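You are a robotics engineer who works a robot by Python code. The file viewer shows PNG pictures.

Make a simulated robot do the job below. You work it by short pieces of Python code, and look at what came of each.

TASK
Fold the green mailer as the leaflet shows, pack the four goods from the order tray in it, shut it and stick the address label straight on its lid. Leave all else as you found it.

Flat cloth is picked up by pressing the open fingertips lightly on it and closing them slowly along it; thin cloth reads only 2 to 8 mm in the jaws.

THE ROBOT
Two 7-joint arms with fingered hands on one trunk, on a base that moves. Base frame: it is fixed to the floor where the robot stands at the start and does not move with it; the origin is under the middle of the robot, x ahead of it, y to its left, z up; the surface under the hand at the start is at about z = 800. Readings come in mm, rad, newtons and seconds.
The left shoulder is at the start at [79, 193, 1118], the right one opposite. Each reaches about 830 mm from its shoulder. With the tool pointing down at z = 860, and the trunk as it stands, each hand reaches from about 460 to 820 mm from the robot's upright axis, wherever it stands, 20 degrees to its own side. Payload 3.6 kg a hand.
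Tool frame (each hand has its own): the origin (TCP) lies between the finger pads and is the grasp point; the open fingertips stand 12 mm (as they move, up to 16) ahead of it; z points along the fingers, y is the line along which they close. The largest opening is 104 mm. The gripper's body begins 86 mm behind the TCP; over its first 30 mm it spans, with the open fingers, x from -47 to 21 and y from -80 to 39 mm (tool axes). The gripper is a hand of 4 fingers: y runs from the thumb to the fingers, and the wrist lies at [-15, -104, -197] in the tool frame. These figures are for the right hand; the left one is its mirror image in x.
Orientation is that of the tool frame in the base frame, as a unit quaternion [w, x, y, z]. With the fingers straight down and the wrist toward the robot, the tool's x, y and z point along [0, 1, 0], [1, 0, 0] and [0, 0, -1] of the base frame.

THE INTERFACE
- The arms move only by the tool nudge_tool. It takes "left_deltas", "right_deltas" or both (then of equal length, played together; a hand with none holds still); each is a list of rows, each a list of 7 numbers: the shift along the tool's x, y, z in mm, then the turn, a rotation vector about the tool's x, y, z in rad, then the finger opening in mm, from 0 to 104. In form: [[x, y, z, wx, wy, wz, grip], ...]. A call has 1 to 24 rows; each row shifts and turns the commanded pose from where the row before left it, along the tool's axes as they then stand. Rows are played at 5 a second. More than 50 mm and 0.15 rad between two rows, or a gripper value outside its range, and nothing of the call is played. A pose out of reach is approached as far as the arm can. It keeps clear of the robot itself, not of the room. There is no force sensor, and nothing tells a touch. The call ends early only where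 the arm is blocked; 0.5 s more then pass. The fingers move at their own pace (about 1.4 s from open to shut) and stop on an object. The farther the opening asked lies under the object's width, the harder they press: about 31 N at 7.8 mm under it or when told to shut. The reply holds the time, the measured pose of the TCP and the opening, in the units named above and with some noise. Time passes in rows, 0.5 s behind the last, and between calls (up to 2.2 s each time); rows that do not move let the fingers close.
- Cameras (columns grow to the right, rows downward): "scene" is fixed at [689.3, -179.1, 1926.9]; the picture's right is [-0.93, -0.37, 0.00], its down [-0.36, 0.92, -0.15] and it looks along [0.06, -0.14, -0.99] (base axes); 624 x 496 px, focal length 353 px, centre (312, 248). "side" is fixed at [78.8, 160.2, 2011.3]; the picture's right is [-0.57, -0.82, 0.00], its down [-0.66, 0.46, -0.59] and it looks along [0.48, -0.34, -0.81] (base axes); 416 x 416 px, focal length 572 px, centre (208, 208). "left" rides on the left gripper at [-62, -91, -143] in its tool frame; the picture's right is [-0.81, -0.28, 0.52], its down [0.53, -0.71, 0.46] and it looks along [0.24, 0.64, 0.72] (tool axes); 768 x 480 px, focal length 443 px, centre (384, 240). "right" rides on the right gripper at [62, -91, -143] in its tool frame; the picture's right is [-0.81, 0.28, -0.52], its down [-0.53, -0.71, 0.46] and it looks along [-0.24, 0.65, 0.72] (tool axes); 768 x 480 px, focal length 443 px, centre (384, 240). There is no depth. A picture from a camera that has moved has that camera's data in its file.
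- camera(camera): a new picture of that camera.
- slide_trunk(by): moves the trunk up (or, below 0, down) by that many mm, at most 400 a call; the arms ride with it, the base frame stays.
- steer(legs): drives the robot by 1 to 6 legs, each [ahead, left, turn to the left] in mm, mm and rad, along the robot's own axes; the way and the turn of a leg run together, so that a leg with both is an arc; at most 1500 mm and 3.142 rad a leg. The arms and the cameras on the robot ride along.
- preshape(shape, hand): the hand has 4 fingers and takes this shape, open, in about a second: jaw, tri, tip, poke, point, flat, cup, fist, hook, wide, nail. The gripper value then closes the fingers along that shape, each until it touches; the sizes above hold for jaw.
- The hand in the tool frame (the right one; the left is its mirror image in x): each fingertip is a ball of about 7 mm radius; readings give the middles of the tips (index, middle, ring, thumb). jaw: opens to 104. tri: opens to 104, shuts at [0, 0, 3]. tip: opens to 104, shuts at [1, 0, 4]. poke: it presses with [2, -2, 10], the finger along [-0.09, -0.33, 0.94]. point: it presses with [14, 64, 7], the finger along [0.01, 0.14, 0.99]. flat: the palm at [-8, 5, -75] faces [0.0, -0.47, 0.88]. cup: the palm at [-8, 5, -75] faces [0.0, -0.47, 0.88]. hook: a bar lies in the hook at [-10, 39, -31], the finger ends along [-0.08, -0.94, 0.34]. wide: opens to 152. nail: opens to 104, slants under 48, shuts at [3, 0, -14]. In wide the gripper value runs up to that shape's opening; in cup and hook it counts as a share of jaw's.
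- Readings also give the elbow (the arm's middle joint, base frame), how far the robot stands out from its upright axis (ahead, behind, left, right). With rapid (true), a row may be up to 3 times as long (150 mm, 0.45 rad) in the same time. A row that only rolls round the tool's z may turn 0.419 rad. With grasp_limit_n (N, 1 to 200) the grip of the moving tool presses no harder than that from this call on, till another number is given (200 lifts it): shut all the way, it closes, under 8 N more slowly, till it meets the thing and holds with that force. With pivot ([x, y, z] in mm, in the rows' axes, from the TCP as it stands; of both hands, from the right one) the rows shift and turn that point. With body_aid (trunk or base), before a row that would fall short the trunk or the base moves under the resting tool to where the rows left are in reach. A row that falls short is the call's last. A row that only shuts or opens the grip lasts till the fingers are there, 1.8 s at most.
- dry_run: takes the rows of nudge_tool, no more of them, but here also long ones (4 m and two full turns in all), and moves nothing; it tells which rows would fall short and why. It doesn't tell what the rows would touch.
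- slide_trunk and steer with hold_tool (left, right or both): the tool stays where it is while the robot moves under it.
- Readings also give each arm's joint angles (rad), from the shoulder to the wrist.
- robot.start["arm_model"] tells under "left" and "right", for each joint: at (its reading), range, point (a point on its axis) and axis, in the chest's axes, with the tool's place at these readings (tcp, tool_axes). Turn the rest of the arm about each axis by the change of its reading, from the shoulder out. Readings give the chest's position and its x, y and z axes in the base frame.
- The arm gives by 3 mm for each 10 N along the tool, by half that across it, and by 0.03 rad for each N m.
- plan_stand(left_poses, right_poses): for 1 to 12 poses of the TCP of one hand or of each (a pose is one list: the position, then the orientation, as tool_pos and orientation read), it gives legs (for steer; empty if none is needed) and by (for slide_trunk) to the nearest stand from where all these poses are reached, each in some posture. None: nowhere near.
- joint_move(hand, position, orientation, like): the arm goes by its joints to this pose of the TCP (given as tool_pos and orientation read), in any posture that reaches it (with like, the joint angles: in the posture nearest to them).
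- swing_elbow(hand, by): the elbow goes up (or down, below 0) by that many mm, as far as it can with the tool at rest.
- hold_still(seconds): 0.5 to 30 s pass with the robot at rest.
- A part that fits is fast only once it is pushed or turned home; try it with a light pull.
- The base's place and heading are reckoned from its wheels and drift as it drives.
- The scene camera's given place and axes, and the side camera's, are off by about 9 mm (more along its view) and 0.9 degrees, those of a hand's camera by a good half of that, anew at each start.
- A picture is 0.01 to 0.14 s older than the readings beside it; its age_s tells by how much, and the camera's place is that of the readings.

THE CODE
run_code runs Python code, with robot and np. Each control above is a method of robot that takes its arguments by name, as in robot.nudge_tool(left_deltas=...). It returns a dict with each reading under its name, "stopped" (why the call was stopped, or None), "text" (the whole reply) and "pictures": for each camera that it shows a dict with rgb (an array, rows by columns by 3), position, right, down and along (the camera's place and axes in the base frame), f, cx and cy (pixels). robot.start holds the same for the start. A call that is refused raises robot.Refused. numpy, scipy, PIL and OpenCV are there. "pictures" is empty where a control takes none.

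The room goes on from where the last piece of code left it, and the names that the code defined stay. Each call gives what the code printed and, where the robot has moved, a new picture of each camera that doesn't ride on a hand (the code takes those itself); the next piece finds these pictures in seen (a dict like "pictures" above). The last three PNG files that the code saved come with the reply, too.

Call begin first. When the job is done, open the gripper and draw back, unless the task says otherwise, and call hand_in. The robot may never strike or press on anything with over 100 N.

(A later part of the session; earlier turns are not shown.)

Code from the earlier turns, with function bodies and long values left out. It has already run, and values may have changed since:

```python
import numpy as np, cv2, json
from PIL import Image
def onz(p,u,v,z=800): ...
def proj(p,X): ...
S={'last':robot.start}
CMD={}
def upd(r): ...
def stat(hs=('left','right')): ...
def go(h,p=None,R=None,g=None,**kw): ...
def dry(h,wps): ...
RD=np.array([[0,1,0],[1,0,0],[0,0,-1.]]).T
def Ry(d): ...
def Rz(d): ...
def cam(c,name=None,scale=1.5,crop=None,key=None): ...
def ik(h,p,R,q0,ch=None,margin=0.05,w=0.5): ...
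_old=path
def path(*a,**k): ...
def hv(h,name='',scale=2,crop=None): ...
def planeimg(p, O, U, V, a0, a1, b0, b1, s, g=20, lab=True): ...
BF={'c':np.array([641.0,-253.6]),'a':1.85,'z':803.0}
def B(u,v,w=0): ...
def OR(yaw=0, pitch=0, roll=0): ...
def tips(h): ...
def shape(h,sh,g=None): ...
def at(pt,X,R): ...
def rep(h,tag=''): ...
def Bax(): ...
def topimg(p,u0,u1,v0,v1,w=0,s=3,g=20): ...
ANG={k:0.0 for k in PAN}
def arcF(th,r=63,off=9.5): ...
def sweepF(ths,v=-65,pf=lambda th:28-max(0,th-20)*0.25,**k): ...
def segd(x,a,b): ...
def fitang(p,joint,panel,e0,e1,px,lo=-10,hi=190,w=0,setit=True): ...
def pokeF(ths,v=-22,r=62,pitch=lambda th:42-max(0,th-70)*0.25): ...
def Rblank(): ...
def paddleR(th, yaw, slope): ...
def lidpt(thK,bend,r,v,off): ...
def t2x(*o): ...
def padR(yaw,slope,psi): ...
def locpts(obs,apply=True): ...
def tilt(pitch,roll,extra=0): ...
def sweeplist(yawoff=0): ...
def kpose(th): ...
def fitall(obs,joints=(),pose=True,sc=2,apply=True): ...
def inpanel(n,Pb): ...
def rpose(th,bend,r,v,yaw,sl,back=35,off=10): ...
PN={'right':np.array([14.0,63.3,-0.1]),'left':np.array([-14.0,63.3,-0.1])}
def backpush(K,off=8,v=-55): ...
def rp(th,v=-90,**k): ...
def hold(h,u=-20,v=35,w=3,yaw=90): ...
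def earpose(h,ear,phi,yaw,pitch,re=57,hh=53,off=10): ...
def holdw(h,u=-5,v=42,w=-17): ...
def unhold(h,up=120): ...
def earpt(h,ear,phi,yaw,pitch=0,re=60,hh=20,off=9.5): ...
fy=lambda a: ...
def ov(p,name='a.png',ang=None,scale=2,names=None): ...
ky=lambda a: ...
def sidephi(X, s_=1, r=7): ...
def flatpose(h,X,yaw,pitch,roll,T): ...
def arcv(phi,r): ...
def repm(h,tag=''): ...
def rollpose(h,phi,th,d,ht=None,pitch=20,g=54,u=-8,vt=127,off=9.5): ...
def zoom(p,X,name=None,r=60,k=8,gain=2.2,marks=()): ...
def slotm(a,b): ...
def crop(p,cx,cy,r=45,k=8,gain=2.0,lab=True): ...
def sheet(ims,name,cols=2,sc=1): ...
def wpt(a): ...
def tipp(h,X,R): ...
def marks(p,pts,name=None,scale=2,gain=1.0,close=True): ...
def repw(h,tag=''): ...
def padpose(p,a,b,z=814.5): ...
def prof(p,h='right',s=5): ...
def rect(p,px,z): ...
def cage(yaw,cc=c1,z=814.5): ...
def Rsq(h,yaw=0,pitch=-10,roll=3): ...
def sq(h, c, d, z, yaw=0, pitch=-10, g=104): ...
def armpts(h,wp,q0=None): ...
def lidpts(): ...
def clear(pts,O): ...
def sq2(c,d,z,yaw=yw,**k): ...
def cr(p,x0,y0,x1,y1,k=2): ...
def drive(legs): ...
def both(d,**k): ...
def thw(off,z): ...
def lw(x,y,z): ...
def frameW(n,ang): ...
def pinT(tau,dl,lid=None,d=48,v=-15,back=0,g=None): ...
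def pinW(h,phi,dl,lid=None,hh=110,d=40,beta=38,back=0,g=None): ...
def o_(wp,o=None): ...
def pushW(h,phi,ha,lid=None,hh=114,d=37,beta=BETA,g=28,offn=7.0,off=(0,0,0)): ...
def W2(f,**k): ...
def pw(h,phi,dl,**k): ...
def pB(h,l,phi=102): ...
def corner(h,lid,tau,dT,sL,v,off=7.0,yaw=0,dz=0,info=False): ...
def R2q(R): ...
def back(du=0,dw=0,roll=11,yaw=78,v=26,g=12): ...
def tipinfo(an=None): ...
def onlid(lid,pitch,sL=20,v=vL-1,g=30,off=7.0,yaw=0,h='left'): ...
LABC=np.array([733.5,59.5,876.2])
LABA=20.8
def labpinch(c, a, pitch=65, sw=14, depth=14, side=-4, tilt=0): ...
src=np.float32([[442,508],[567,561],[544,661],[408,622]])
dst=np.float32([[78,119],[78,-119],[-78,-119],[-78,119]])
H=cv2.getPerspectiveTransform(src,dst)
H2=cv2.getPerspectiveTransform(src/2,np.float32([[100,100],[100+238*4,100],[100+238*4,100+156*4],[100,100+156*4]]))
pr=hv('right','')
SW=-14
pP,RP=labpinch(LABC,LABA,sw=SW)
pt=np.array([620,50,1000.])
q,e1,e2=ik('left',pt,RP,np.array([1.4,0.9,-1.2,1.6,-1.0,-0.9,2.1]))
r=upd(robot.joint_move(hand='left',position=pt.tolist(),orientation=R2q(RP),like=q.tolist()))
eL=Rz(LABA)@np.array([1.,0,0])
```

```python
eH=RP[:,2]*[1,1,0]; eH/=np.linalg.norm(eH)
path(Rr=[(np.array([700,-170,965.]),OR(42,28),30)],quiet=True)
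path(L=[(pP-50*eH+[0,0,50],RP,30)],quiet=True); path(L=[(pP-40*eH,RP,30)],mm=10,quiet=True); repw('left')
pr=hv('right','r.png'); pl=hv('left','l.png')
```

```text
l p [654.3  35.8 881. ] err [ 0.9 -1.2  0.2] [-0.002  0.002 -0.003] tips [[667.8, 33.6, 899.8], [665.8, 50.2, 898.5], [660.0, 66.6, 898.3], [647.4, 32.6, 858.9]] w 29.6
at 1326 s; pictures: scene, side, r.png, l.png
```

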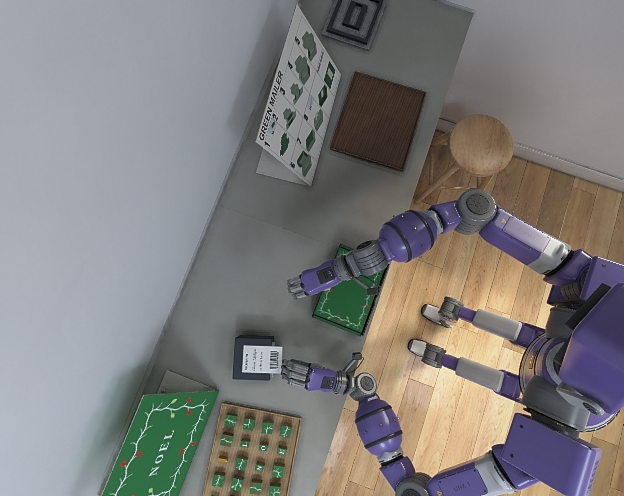

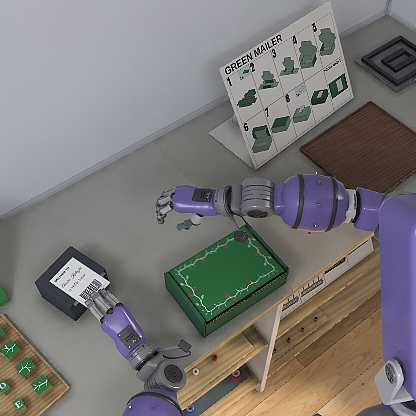

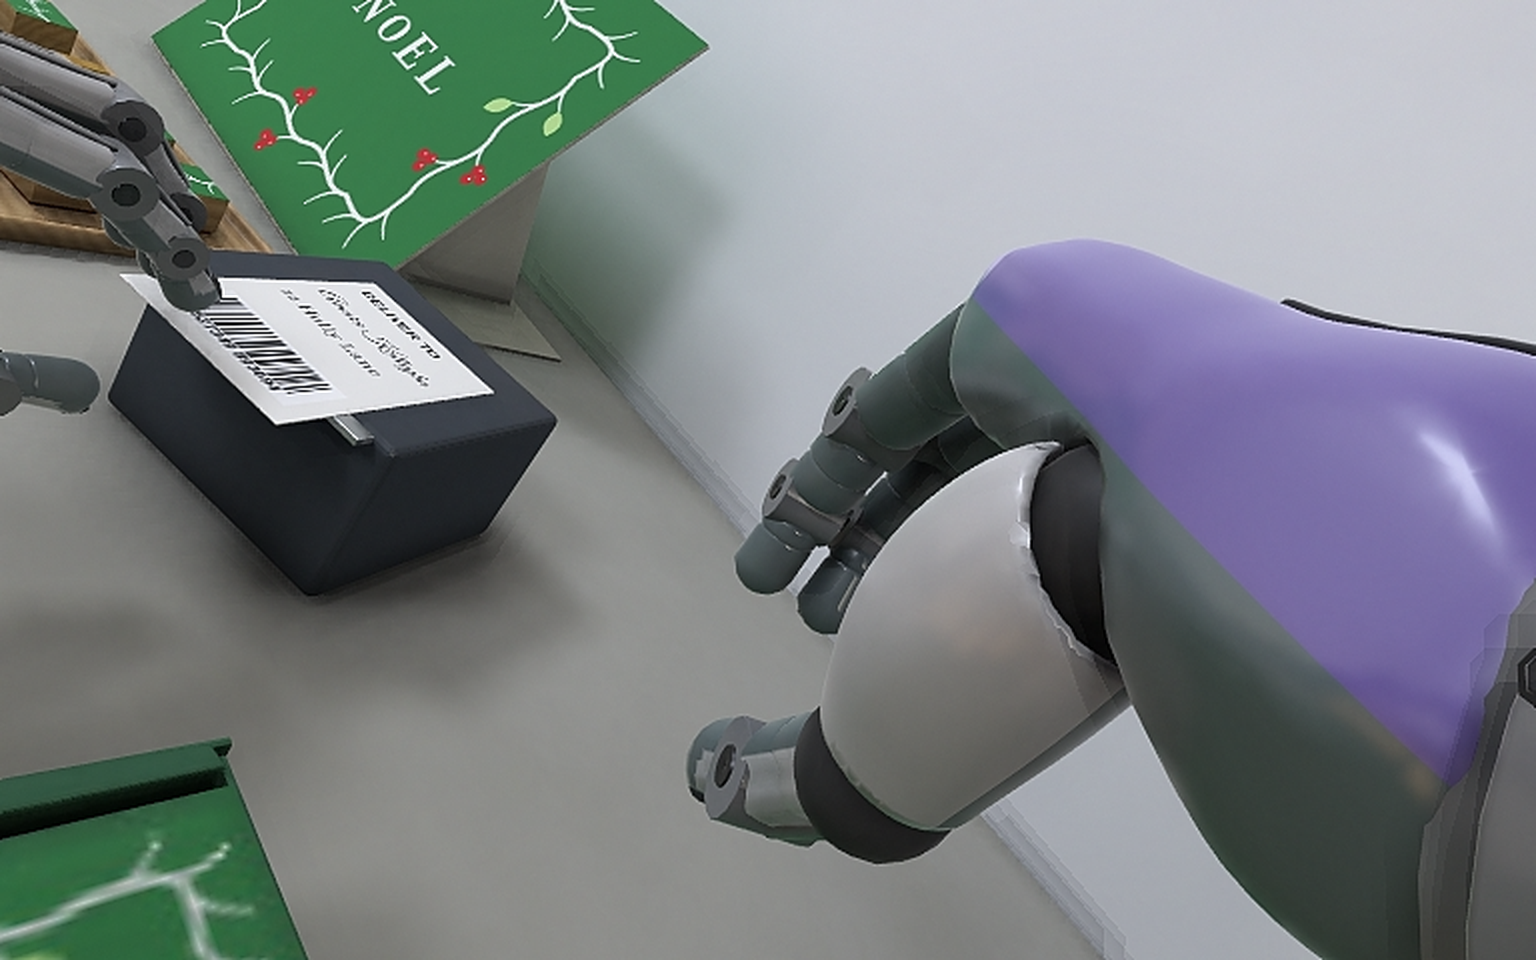

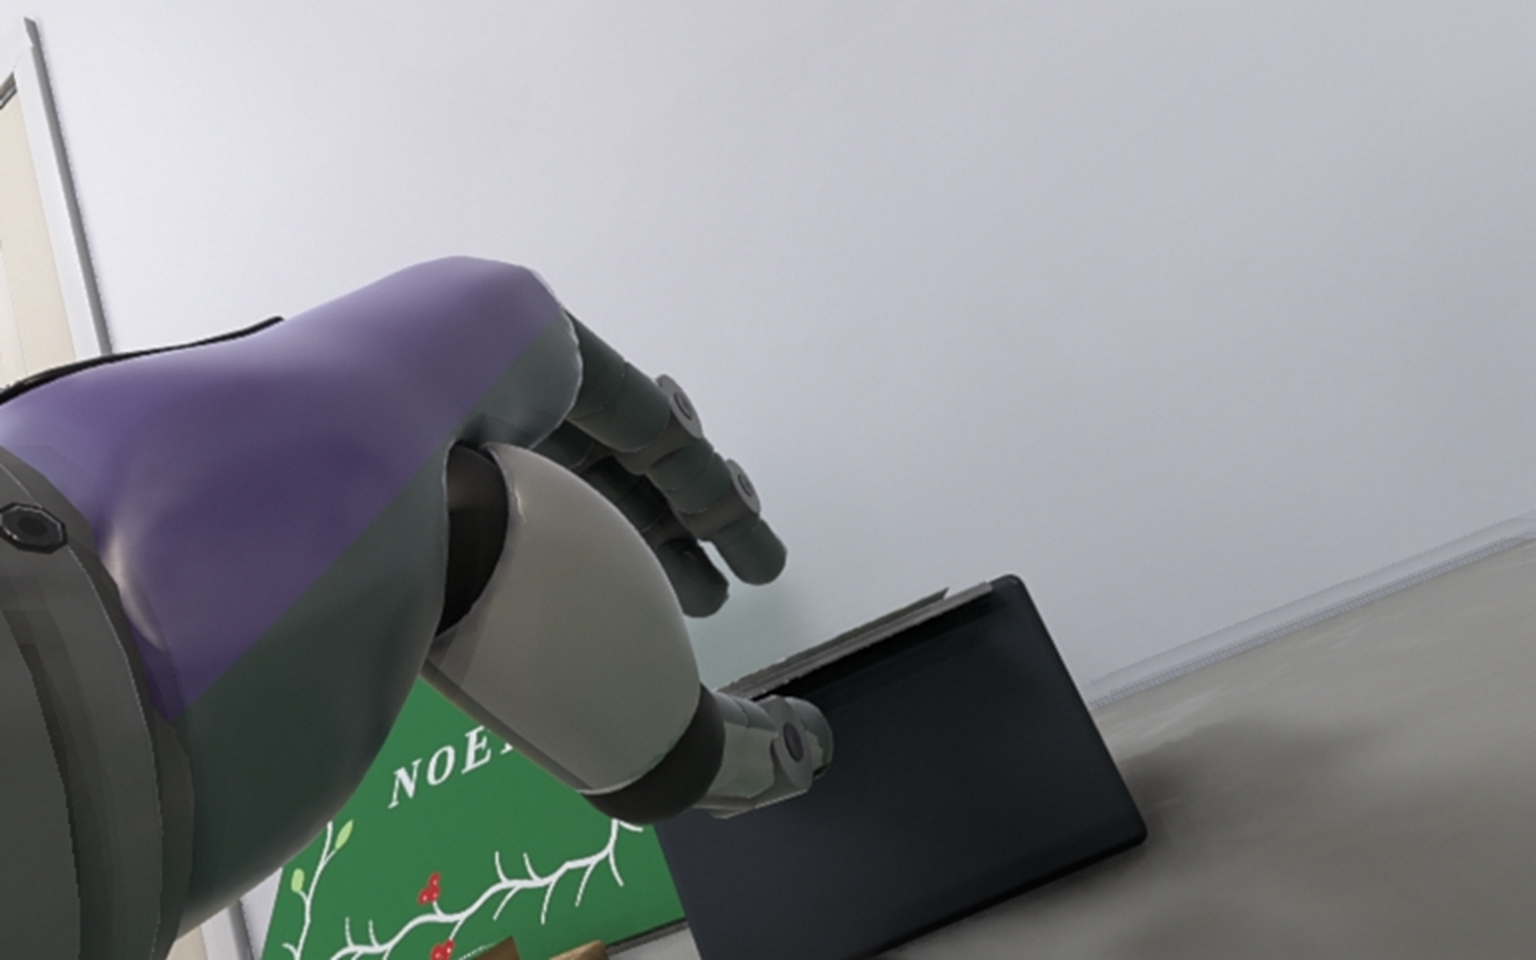

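```python
import inspect
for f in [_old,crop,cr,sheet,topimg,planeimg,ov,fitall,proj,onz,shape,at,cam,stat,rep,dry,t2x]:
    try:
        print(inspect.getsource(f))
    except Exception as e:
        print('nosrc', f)
print(PN,SW)
print(pP,RP,eL,eH,BF,ANG)
pl=hv('left','l.png'); pr=hv('right','r.png')
```

```text
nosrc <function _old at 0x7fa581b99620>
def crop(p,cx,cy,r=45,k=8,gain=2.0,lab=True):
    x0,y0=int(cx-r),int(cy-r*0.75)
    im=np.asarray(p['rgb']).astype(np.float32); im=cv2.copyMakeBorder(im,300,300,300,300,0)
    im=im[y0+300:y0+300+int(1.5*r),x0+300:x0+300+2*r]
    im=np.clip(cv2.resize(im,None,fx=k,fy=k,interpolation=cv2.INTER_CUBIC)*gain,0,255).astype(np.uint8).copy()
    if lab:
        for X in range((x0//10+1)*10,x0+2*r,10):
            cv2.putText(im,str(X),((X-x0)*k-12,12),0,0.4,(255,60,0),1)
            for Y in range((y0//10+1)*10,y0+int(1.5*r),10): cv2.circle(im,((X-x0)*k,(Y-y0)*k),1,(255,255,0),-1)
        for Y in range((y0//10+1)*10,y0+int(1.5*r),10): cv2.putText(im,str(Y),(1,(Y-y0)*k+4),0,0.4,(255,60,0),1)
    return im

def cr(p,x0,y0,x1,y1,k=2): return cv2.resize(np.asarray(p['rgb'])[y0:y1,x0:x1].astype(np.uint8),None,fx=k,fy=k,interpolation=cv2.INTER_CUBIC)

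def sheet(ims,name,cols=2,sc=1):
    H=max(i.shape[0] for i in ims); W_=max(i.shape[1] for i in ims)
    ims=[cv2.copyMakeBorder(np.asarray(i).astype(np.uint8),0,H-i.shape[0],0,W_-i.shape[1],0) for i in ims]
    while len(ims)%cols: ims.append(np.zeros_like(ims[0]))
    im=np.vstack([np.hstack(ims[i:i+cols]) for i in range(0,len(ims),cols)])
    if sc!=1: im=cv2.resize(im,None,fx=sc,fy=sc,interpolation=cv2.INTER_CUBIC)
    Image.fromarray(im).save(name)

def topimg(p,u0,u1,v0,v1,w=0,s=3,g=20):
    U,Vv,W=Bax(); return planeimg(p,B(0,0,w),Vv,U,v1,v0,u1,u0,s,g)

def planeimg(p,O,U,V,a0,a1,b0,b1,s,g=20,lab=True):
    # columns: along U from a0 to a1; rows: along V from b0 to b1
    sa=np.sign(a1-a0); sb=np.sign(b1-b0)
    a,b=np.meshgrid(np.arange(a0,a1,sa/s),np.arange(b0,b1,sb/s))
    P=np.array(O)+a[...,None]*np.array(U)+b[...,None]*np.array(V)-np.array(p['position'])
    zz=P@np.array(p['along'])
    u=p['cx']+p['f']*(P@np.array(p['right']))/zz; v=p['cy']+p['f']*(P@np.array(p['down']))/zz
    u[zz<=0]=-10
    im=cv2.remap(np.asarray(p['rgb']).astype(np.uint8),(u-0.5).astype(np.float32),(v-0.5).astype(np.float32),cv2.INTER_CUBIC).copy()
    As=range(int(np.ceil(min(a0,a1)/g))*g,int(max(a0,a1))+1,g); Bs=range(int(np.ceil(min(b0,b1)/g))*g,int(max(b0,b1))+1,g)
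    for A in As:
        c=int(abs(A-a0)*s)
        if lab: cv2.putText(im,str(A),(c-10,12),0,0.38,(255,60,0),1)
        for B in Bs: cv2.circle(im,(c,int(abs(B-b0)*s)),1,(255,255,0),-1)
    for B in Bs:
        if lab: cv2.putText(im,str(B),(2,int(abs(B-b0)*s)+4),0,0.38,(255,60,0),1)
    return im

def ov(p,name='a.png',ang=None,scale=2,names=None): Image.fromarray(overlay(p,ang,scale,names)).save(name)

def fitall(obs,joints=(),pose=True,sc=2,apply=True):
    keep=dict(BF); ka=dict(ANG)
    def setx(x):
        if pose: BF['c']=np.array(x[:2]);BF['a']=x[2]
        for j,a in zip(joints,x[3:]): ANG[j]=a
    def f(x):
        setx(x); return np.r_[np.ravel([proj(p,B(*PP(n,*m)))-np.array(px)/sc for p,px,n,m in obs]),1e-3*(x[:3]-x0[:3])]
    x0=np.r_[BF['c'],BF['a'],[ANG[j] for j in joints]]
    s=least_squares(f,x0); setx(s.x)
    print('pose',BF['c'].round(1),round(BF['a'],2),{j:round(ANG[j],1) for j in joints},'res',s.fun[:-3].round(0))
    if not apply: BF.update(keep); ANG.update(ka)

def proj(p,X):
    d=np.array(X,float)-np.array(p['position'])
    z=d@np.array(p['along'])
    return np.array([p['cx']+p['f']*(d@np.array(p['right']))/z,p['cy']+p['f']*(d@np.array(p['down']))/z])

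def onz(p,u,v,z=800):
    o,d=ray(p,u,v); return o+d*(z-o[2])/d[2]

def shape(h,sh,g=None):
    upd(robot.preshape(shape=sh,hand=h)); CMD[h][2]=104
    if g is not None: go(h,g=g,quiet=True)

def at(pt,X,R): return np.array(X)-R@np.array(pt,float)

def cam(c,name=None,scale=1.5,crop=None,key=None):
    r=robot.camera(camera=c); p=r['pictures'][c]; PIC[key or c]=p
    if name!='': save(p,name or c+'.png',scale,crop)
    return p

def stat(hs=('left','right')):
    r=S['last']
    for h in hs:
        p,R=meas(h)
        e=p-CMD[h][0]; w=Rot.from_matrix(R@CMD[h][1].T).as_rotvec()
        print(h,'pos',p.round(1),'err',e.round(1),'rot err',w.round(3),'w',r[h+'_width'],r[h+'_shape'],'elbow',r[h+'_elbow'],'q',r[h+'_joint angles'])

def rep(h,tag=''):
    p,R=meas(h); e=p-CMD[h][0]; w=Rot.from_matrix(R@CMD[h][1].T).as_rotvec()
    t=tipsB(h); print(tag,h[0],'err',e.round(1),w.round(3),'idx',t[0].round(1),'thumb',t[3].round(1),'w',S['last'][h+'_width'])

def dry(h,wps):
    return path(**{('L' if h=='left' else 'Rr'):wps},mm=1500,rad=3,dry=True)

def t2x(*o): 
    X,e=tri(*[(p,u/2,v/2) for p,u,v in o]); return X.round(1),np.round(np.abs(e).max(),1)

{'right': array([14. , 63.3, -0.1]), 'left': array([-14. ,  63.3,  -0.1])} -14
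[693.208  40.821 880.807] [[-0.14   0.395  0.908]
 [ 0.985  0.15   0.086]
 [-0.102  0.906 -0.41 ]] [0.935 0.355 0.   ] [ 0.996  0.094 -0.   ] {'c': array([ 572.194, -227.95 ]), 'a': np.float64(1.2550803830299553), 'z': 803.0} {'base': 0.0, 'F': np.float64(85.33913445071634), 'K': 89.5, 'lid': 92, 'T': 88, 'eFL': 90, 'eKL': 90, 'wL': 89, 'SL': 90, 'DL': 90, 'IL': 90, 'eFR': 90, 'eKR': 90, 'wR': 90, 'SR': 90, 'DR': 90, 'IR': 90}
at 1326 s; pictures: l.png, r.png
```

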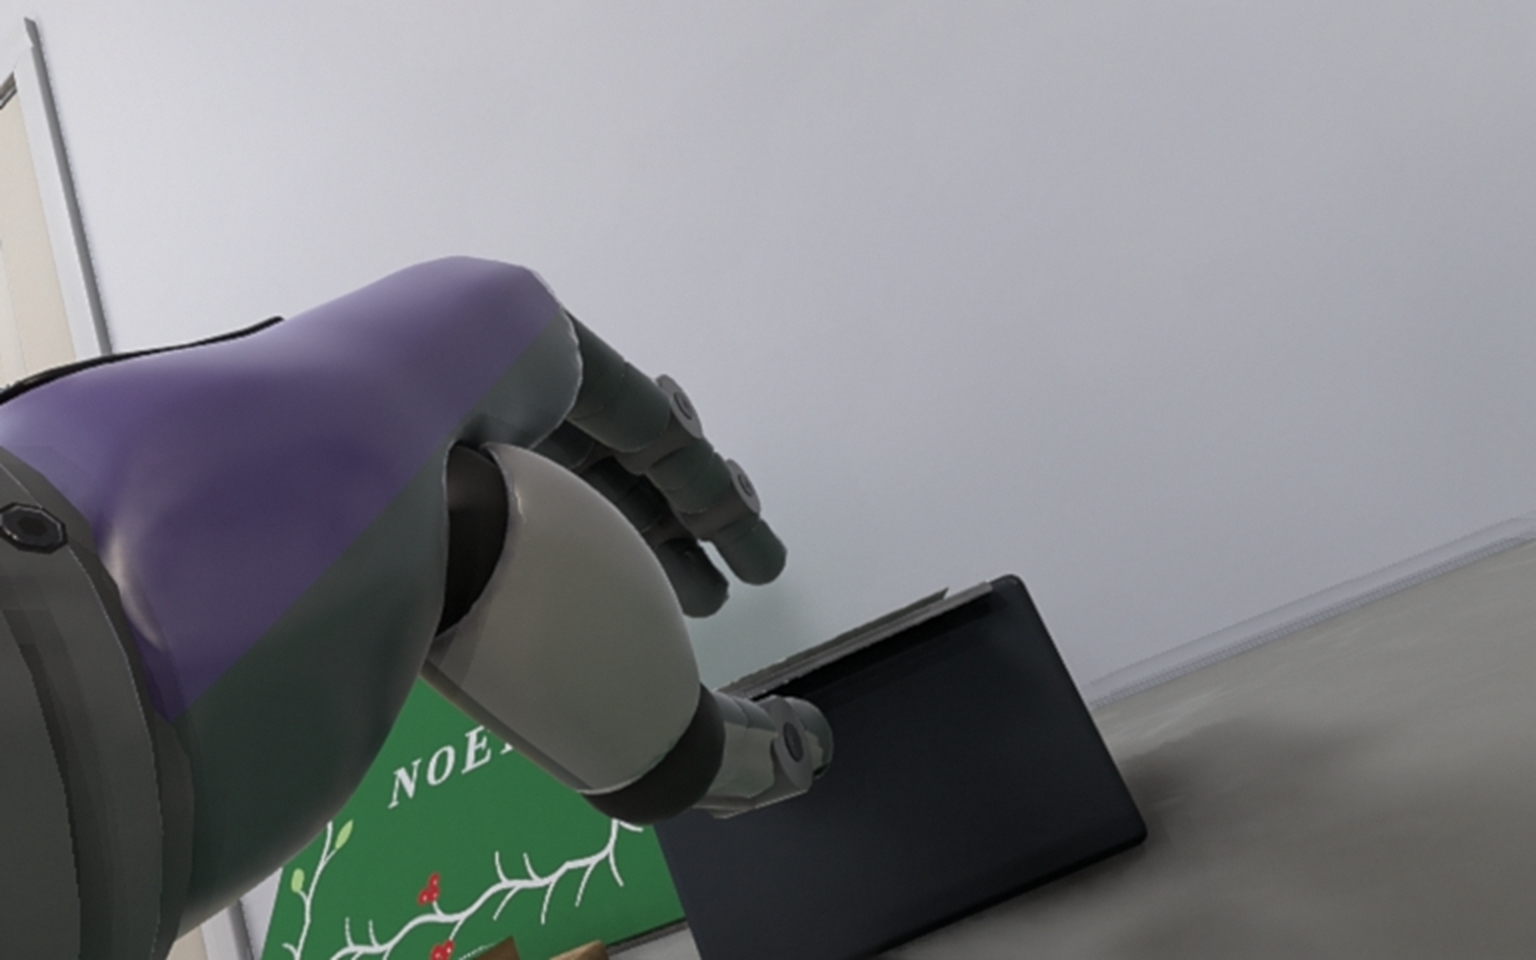

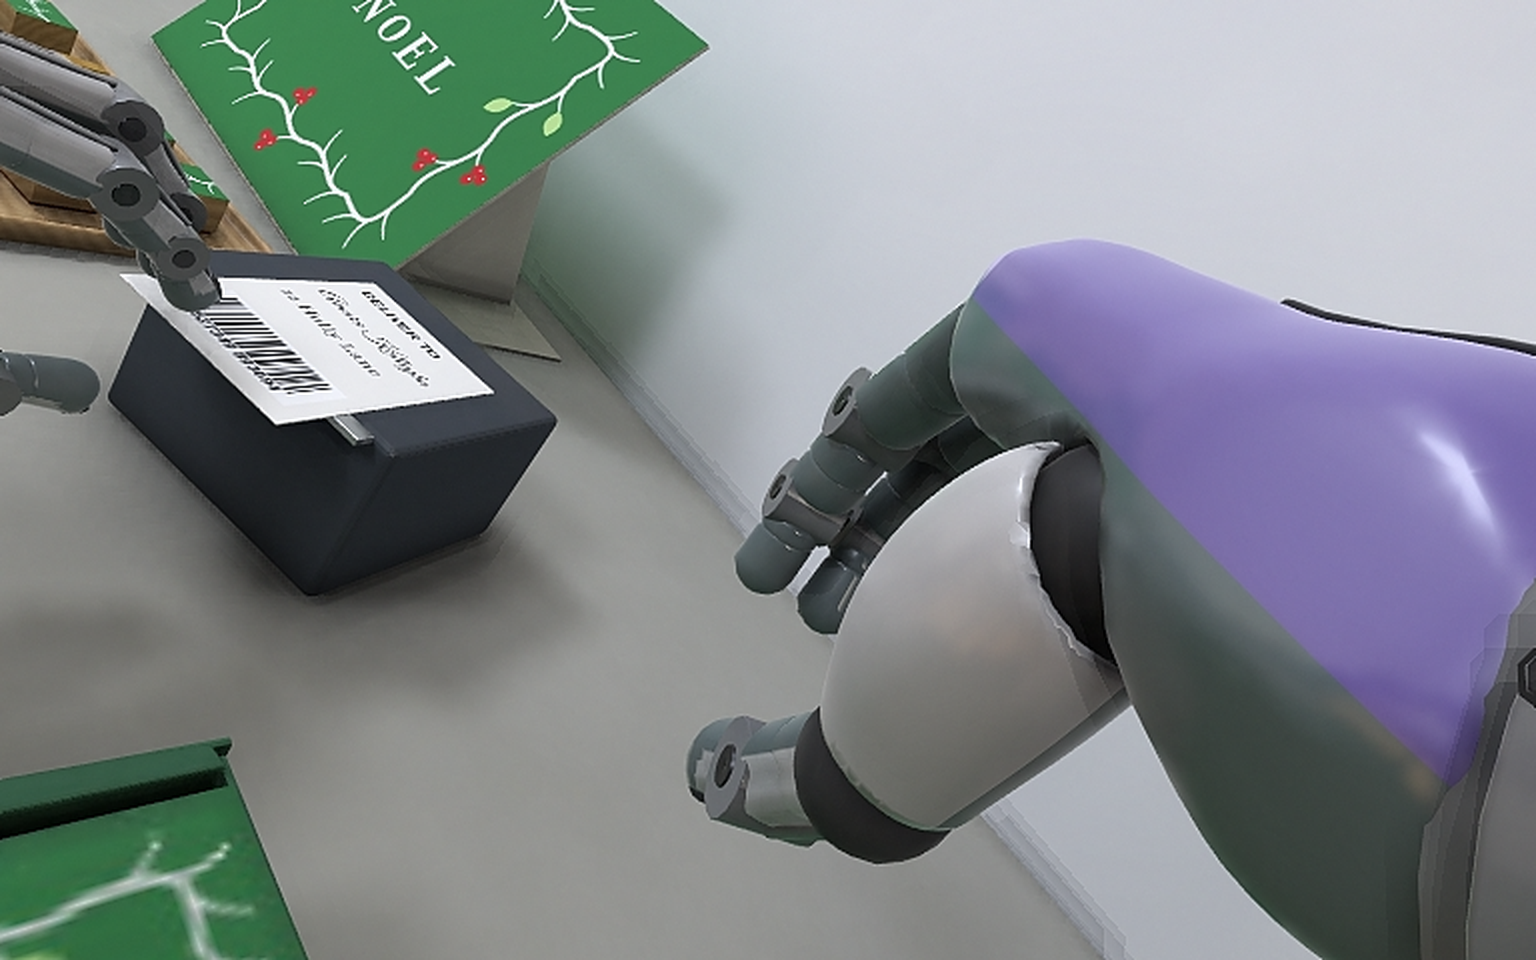

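```python
pr0=pr
path(L=[(pP,RP,30)],mm=5)
stat(('left',)); print(tips('left').round(1))
pl=hv('left',''); pr=hv('right','')
sheet([cr(pl,250,200,600,440,3),cr(pr,0,60,350,300,3)],'a.png',cols=1)
```

```text
left pos [692.4  42.2 879.4] err [-0.8  1.4 -1.4] rot err [-0.002  0.002 -0.003] w 29.6 jaw elbow [254.1, 170.6, 990.5] q [1.403, 0.888, -1.395, 1.536, -0.979, -1.04, 2.295]
left pos [692.4  42.2 879.4] err [-0.8  1.4 -1.4] rot err [-0.002  0.002 -0.003] w 29.6 jaw elbow [254.1, 170.6, 990.5] q [1.403, 0.888, -1.395, 1.536, -0.979, -1.04, 2.295]
[[705.9  40.  898.2]
 [703.9  56.6 896.9]
 [698.1  73.  896.7]
 [685.5  39.  857.3]]
at 1328 s; pictures: scene, side, a.png
```

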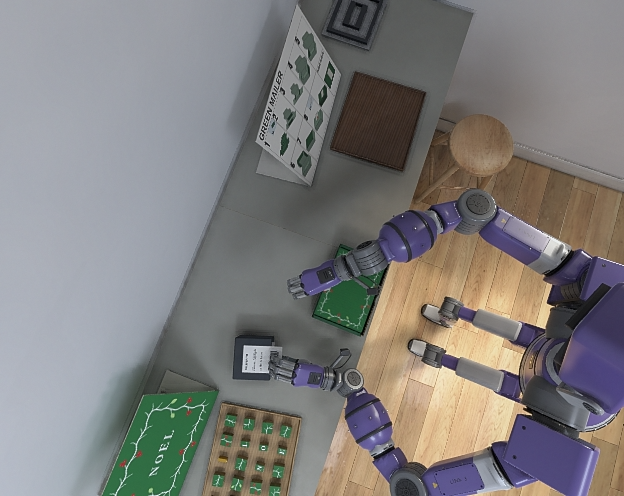

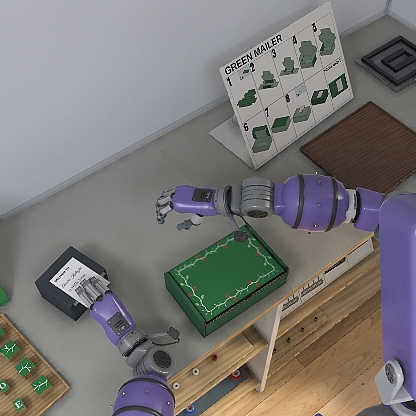

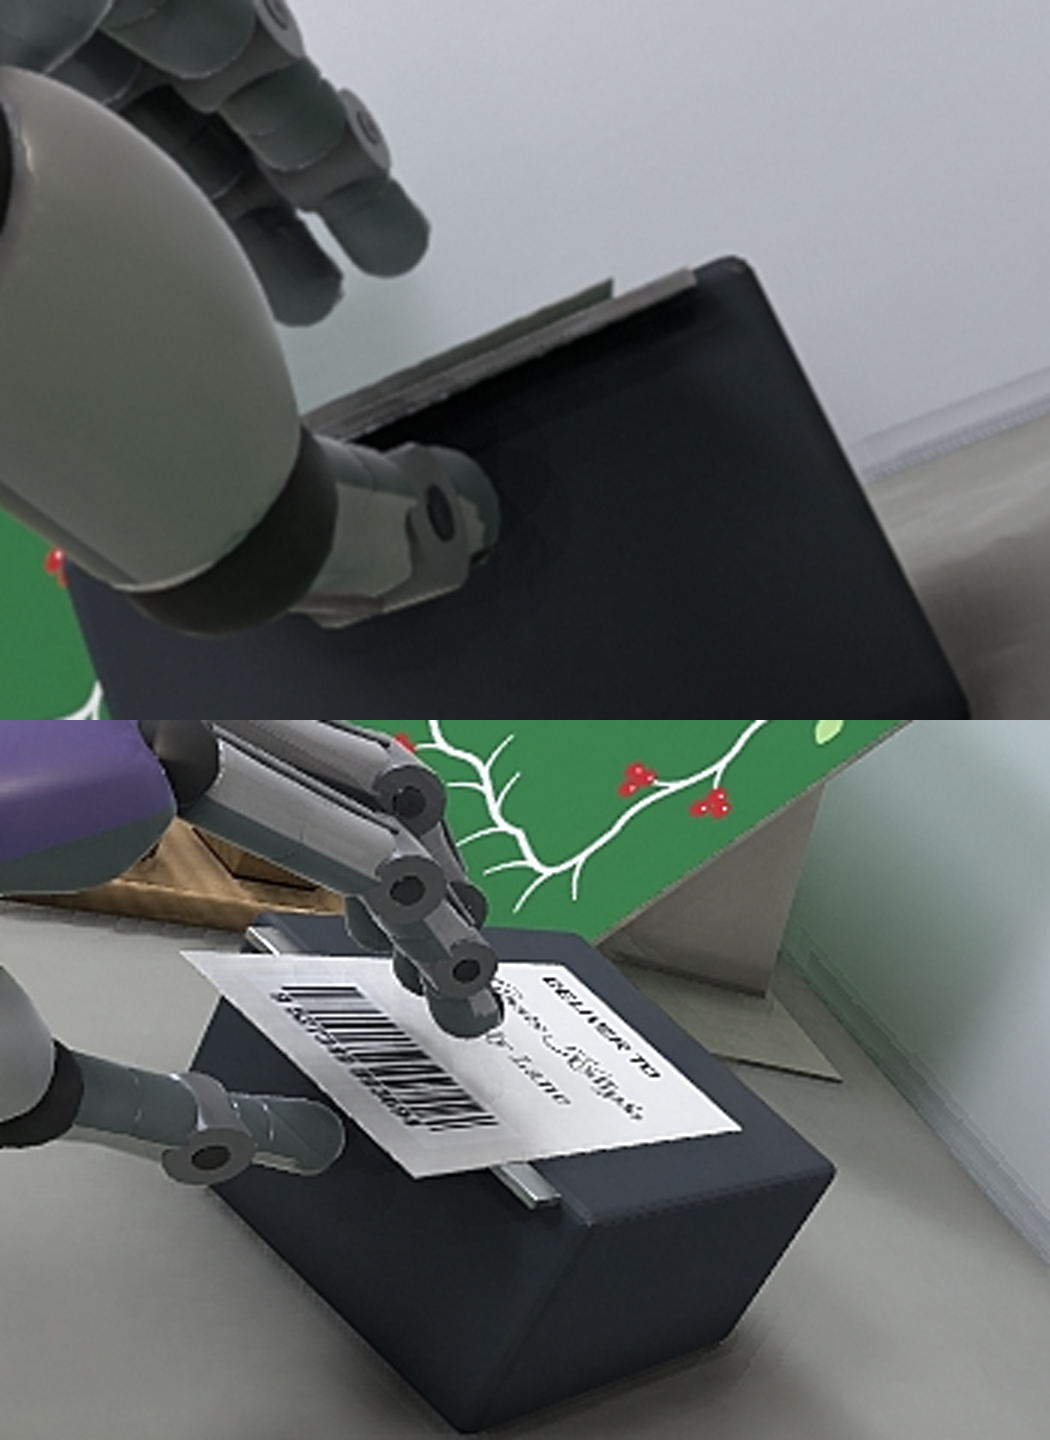

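```python
path(L=[(pP,RP,10)],grasp_limit_n=15)
robot.hold_still(seconds=0.5)
sync_=None
stat(('left',)); print(tips('left').round(1))
pl=hv('left',''); pr=hv('right','')
sheet([cr(pl,250,200,600,440,3),cr(pr,0,60,350,300,3)],'a.png',cols=1)
```

```text
left pos [692.3  42.2 879.5] err [-0.9  1.4 -1.3] rot err [-0.002  0.002 -0.003] w 10.6 jaw elbow [251.1, 172.2, 988.3] q [1.403, 0.89, -1.395, 1.536, -0.979, -1.042, 2.295]
left pos [692.3  42.2 879.5] err [-0.9  1.4 -1.3] rot err [-0.002  0.002 -0.003] w 10.6 jaw elbow [251.1, 172.2, 988.3] q [1.403, 0.89, -1.395, 1.536, -0.979, -1.042, 2.295]
[[699.   36.7 886.4]
 [697.6  54.5 886.2]
 [692.8  71.  887.3]
 [690.5  39.  872.4]]
at 1330 s; pictures: scene, side, a.png
```

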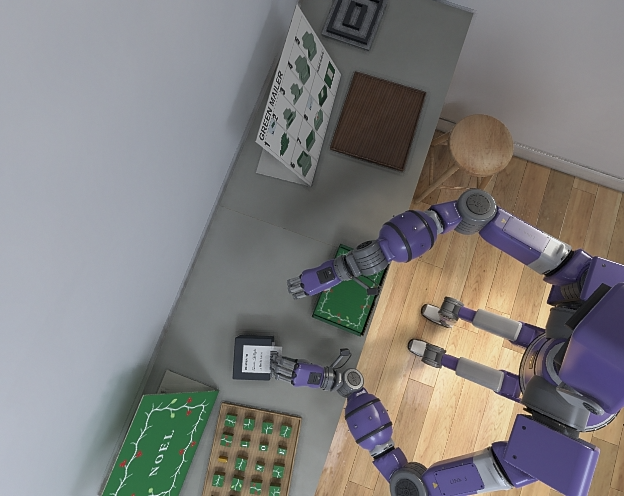

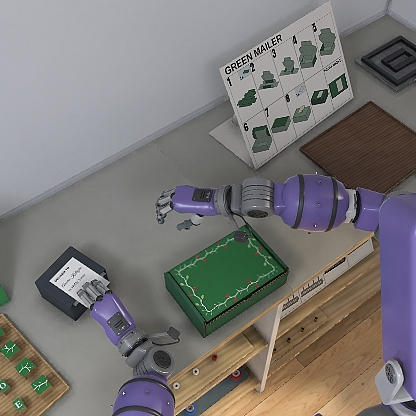

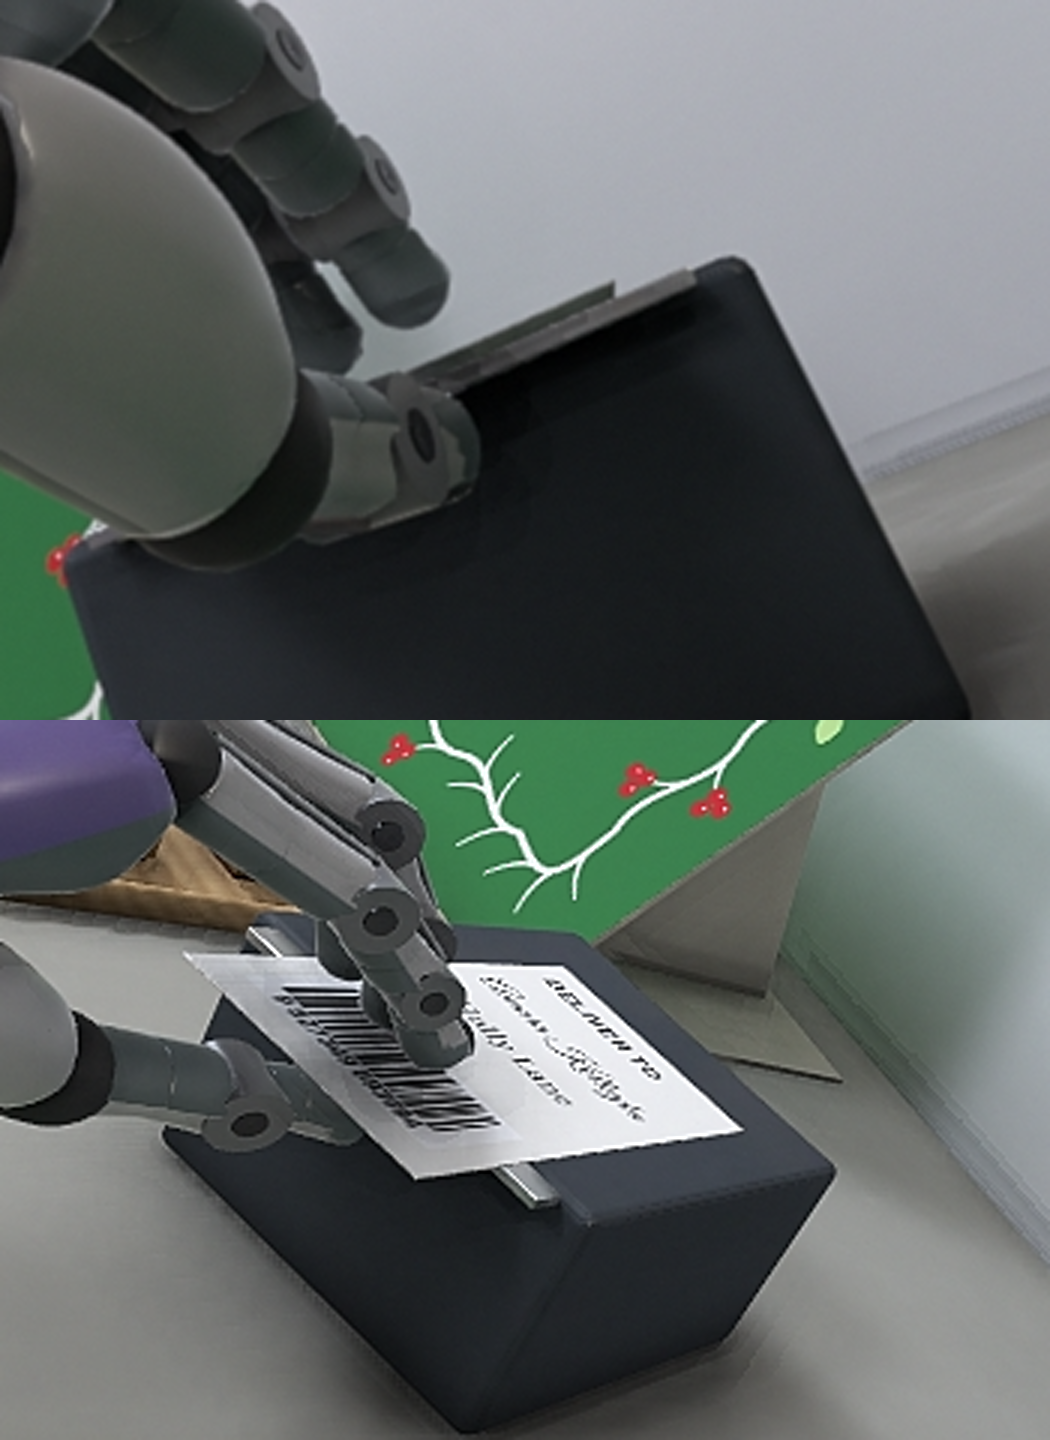

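```python
upd(robot.hold_still(seconds=0.5)); print(S['last']['left_width'],S['last']['left_fingertips']); print(tips('left').round(1))
path(L=[(pP,RP,0)],grasp_limit_n=15)
upd(robot.hold_still(seconds=0.7)); print(S['last']['left_width'],S['last']['left_fingertips']); print(tips('left').round(1))
stat(('left',))
pl=hv('left',''); pr=hv('right','')
sheet([cr(pl,250,200,600,440,3),cr(pr,0,60,350,300,3)],'a.png',cols=1)
```

```text
7.5 [[-7.1, 11.9, 4.7], [11.6, 12.0, 4.0], [27.1, 13.4, -0.9], [0.2, -12.5, 3.0]]
[[702.3  37.4 889. ]
 [699.1  55.8 887.4]
 [693.1  70.8 889.1]
 [690.   40.8 866.8]]
left pos [692.1  40.6 880.9] err [-1.1 -0.2  0.1] rot err [ 0.004 -0.005 -0.   ] w 0.1 jaw elbow [252.6, 171.2, 986.5] q [1.403, 0.887, -1.395, 1.532, -0.99, -1.047, 2.297]
0.1 [[-6.5, 4.8, 3.8], [11.0, 7.0, 3.0], [27.7, 4.5, 1.4], [0.0, -6.3, 3.8]]
[[698.4  35.1 884. ]
 [696.1  52.6 884.6]
 [691.4  68.6 881.3]
 [693.2  39.9 873.2]]
left pos [692.2  40.5 880.5] err [-1.  -0.3 -0.3] rot err [ 0.005 -0.006  0.001] w 0.1 jaw elbow [254.4, 172.9, 986.8] q [1.401, 0.887, -1.396, 1.531, -0.993, -1.047, 2.299]
at 1332 s; pictures: scene, side, a.png
```

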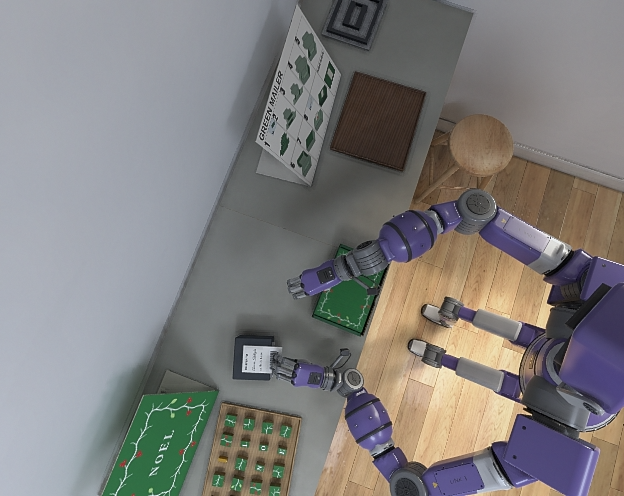

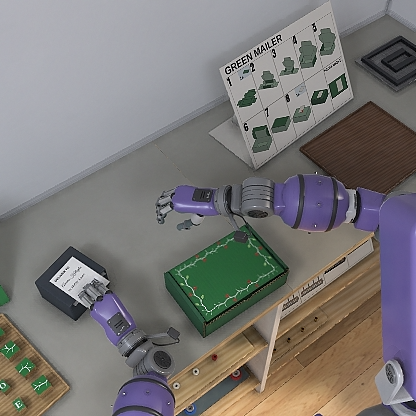

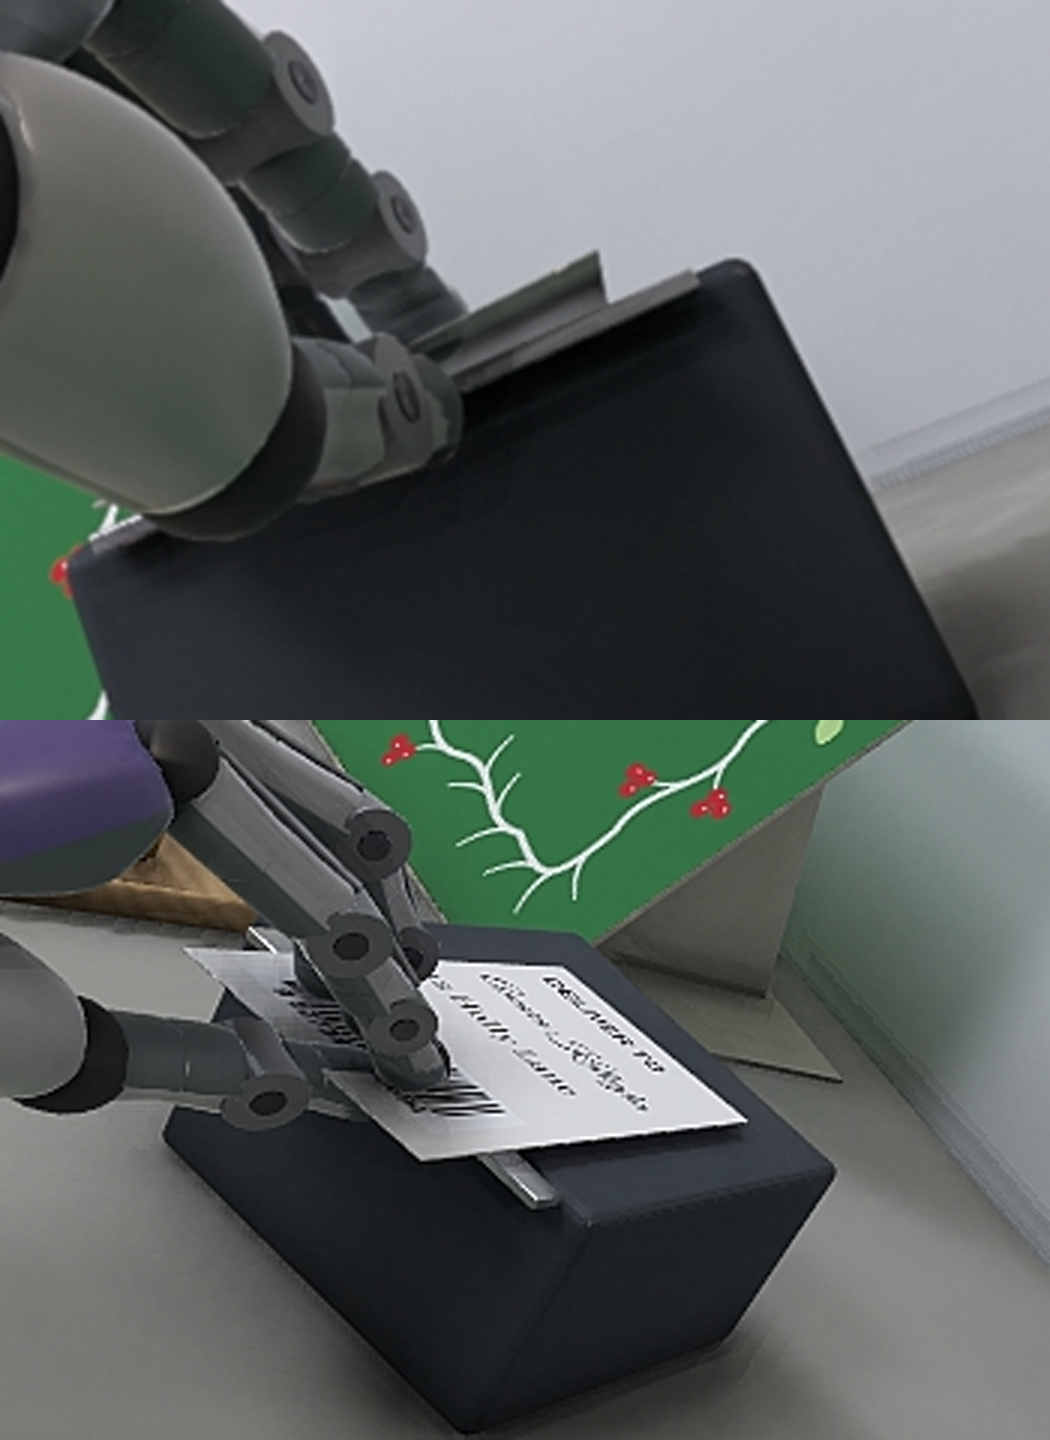

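```python
Z=np.array([0,0,1.])
path(L=[(pP+5*Z-6*eL,RP,0),(pP+14*Z-16*eL,RP,0)],mm=2.5)
upd(robot.hold_still(seconds=0.5)); print(S['last']['left_width'],S['last']['left_fingertips'])
pl=hv('left',''); pr=hv('right','')
sheet([cr(pl,250,200,600,440,3),cr(pr,0,60,350,300,3)],'a.png',cols=1)
```

```text
left pos [678.5  34.4 894. ] err [ 0.2 -0.7 -0.8] rot err [ 0.002 -0.001  0.002] w 0.1 jaw elbow [243.8, 179.2, 992.2] q [1.396, 0.93, -1.379, 1.641, -0.948, -1.072, 2.229]
0.1 [[-6.9, 4.7, 4.1], [10.4, 4.7, 3.3], [27.3, 4.8, -0.4], [-0.8, -5.7, 1.3]]
at 1335 s; pictures: scene, side, a.png
```

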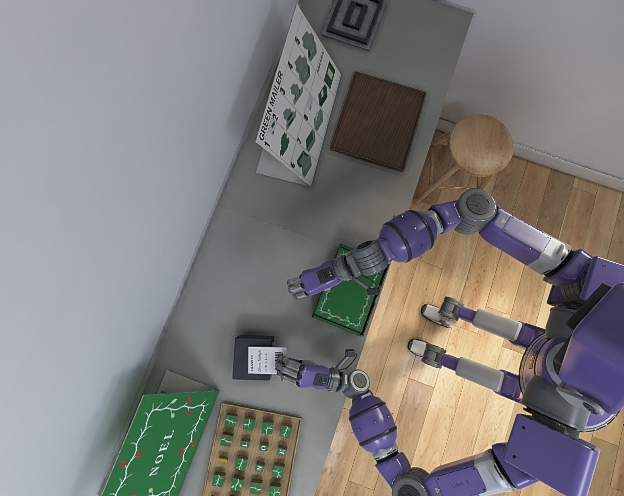

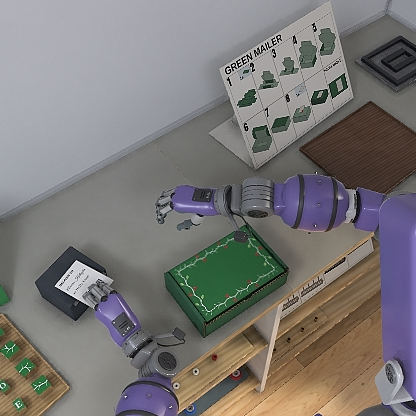

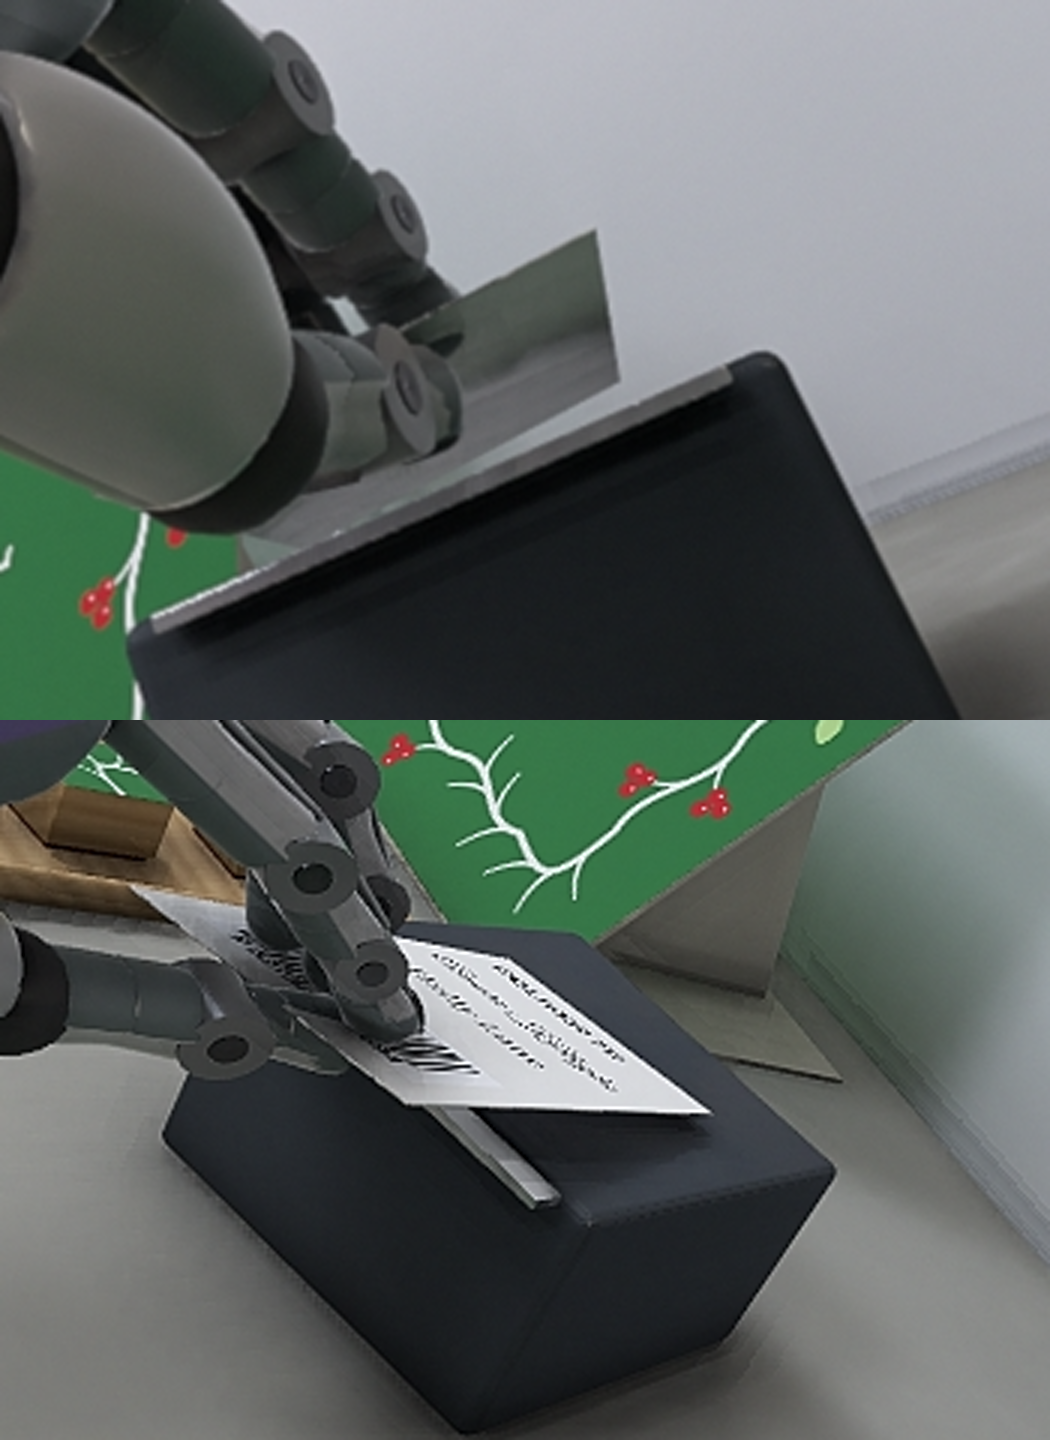

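```python
path(L=[(pP+44*Z-16*eL,RP,0)],mm=3)
upd(robot.hold_still(seconds=0.5)); print(S['last']['left_width'],S['last']['left_fingertips'])
pl=hv('left',''); pr=hv('right','')
sheet([cr(pl,250,200,600,440,3),cr(pr,0,30,350,270,3)],'a.png',cols=1)
```

```text
left pos [679.4  35.7 923.6] err [ 1.1  0.6 -1.2] rot err [ 0.002 -0.001  0.002] w 0.1 jaw elbow [243.8, 188.5, 1003.6] q [1.45, 0.97, -1.381, 1.714, -0.873, -1.065, 2.166]
0.1 [[-4.2, 5.3, 4.3], [10.4, 4.7, 3.3], [26.1, 3.4, -0.9], [-0.3, -4.9, 1.8]]
at 1338 s; pictures: scene, side, a.png
```

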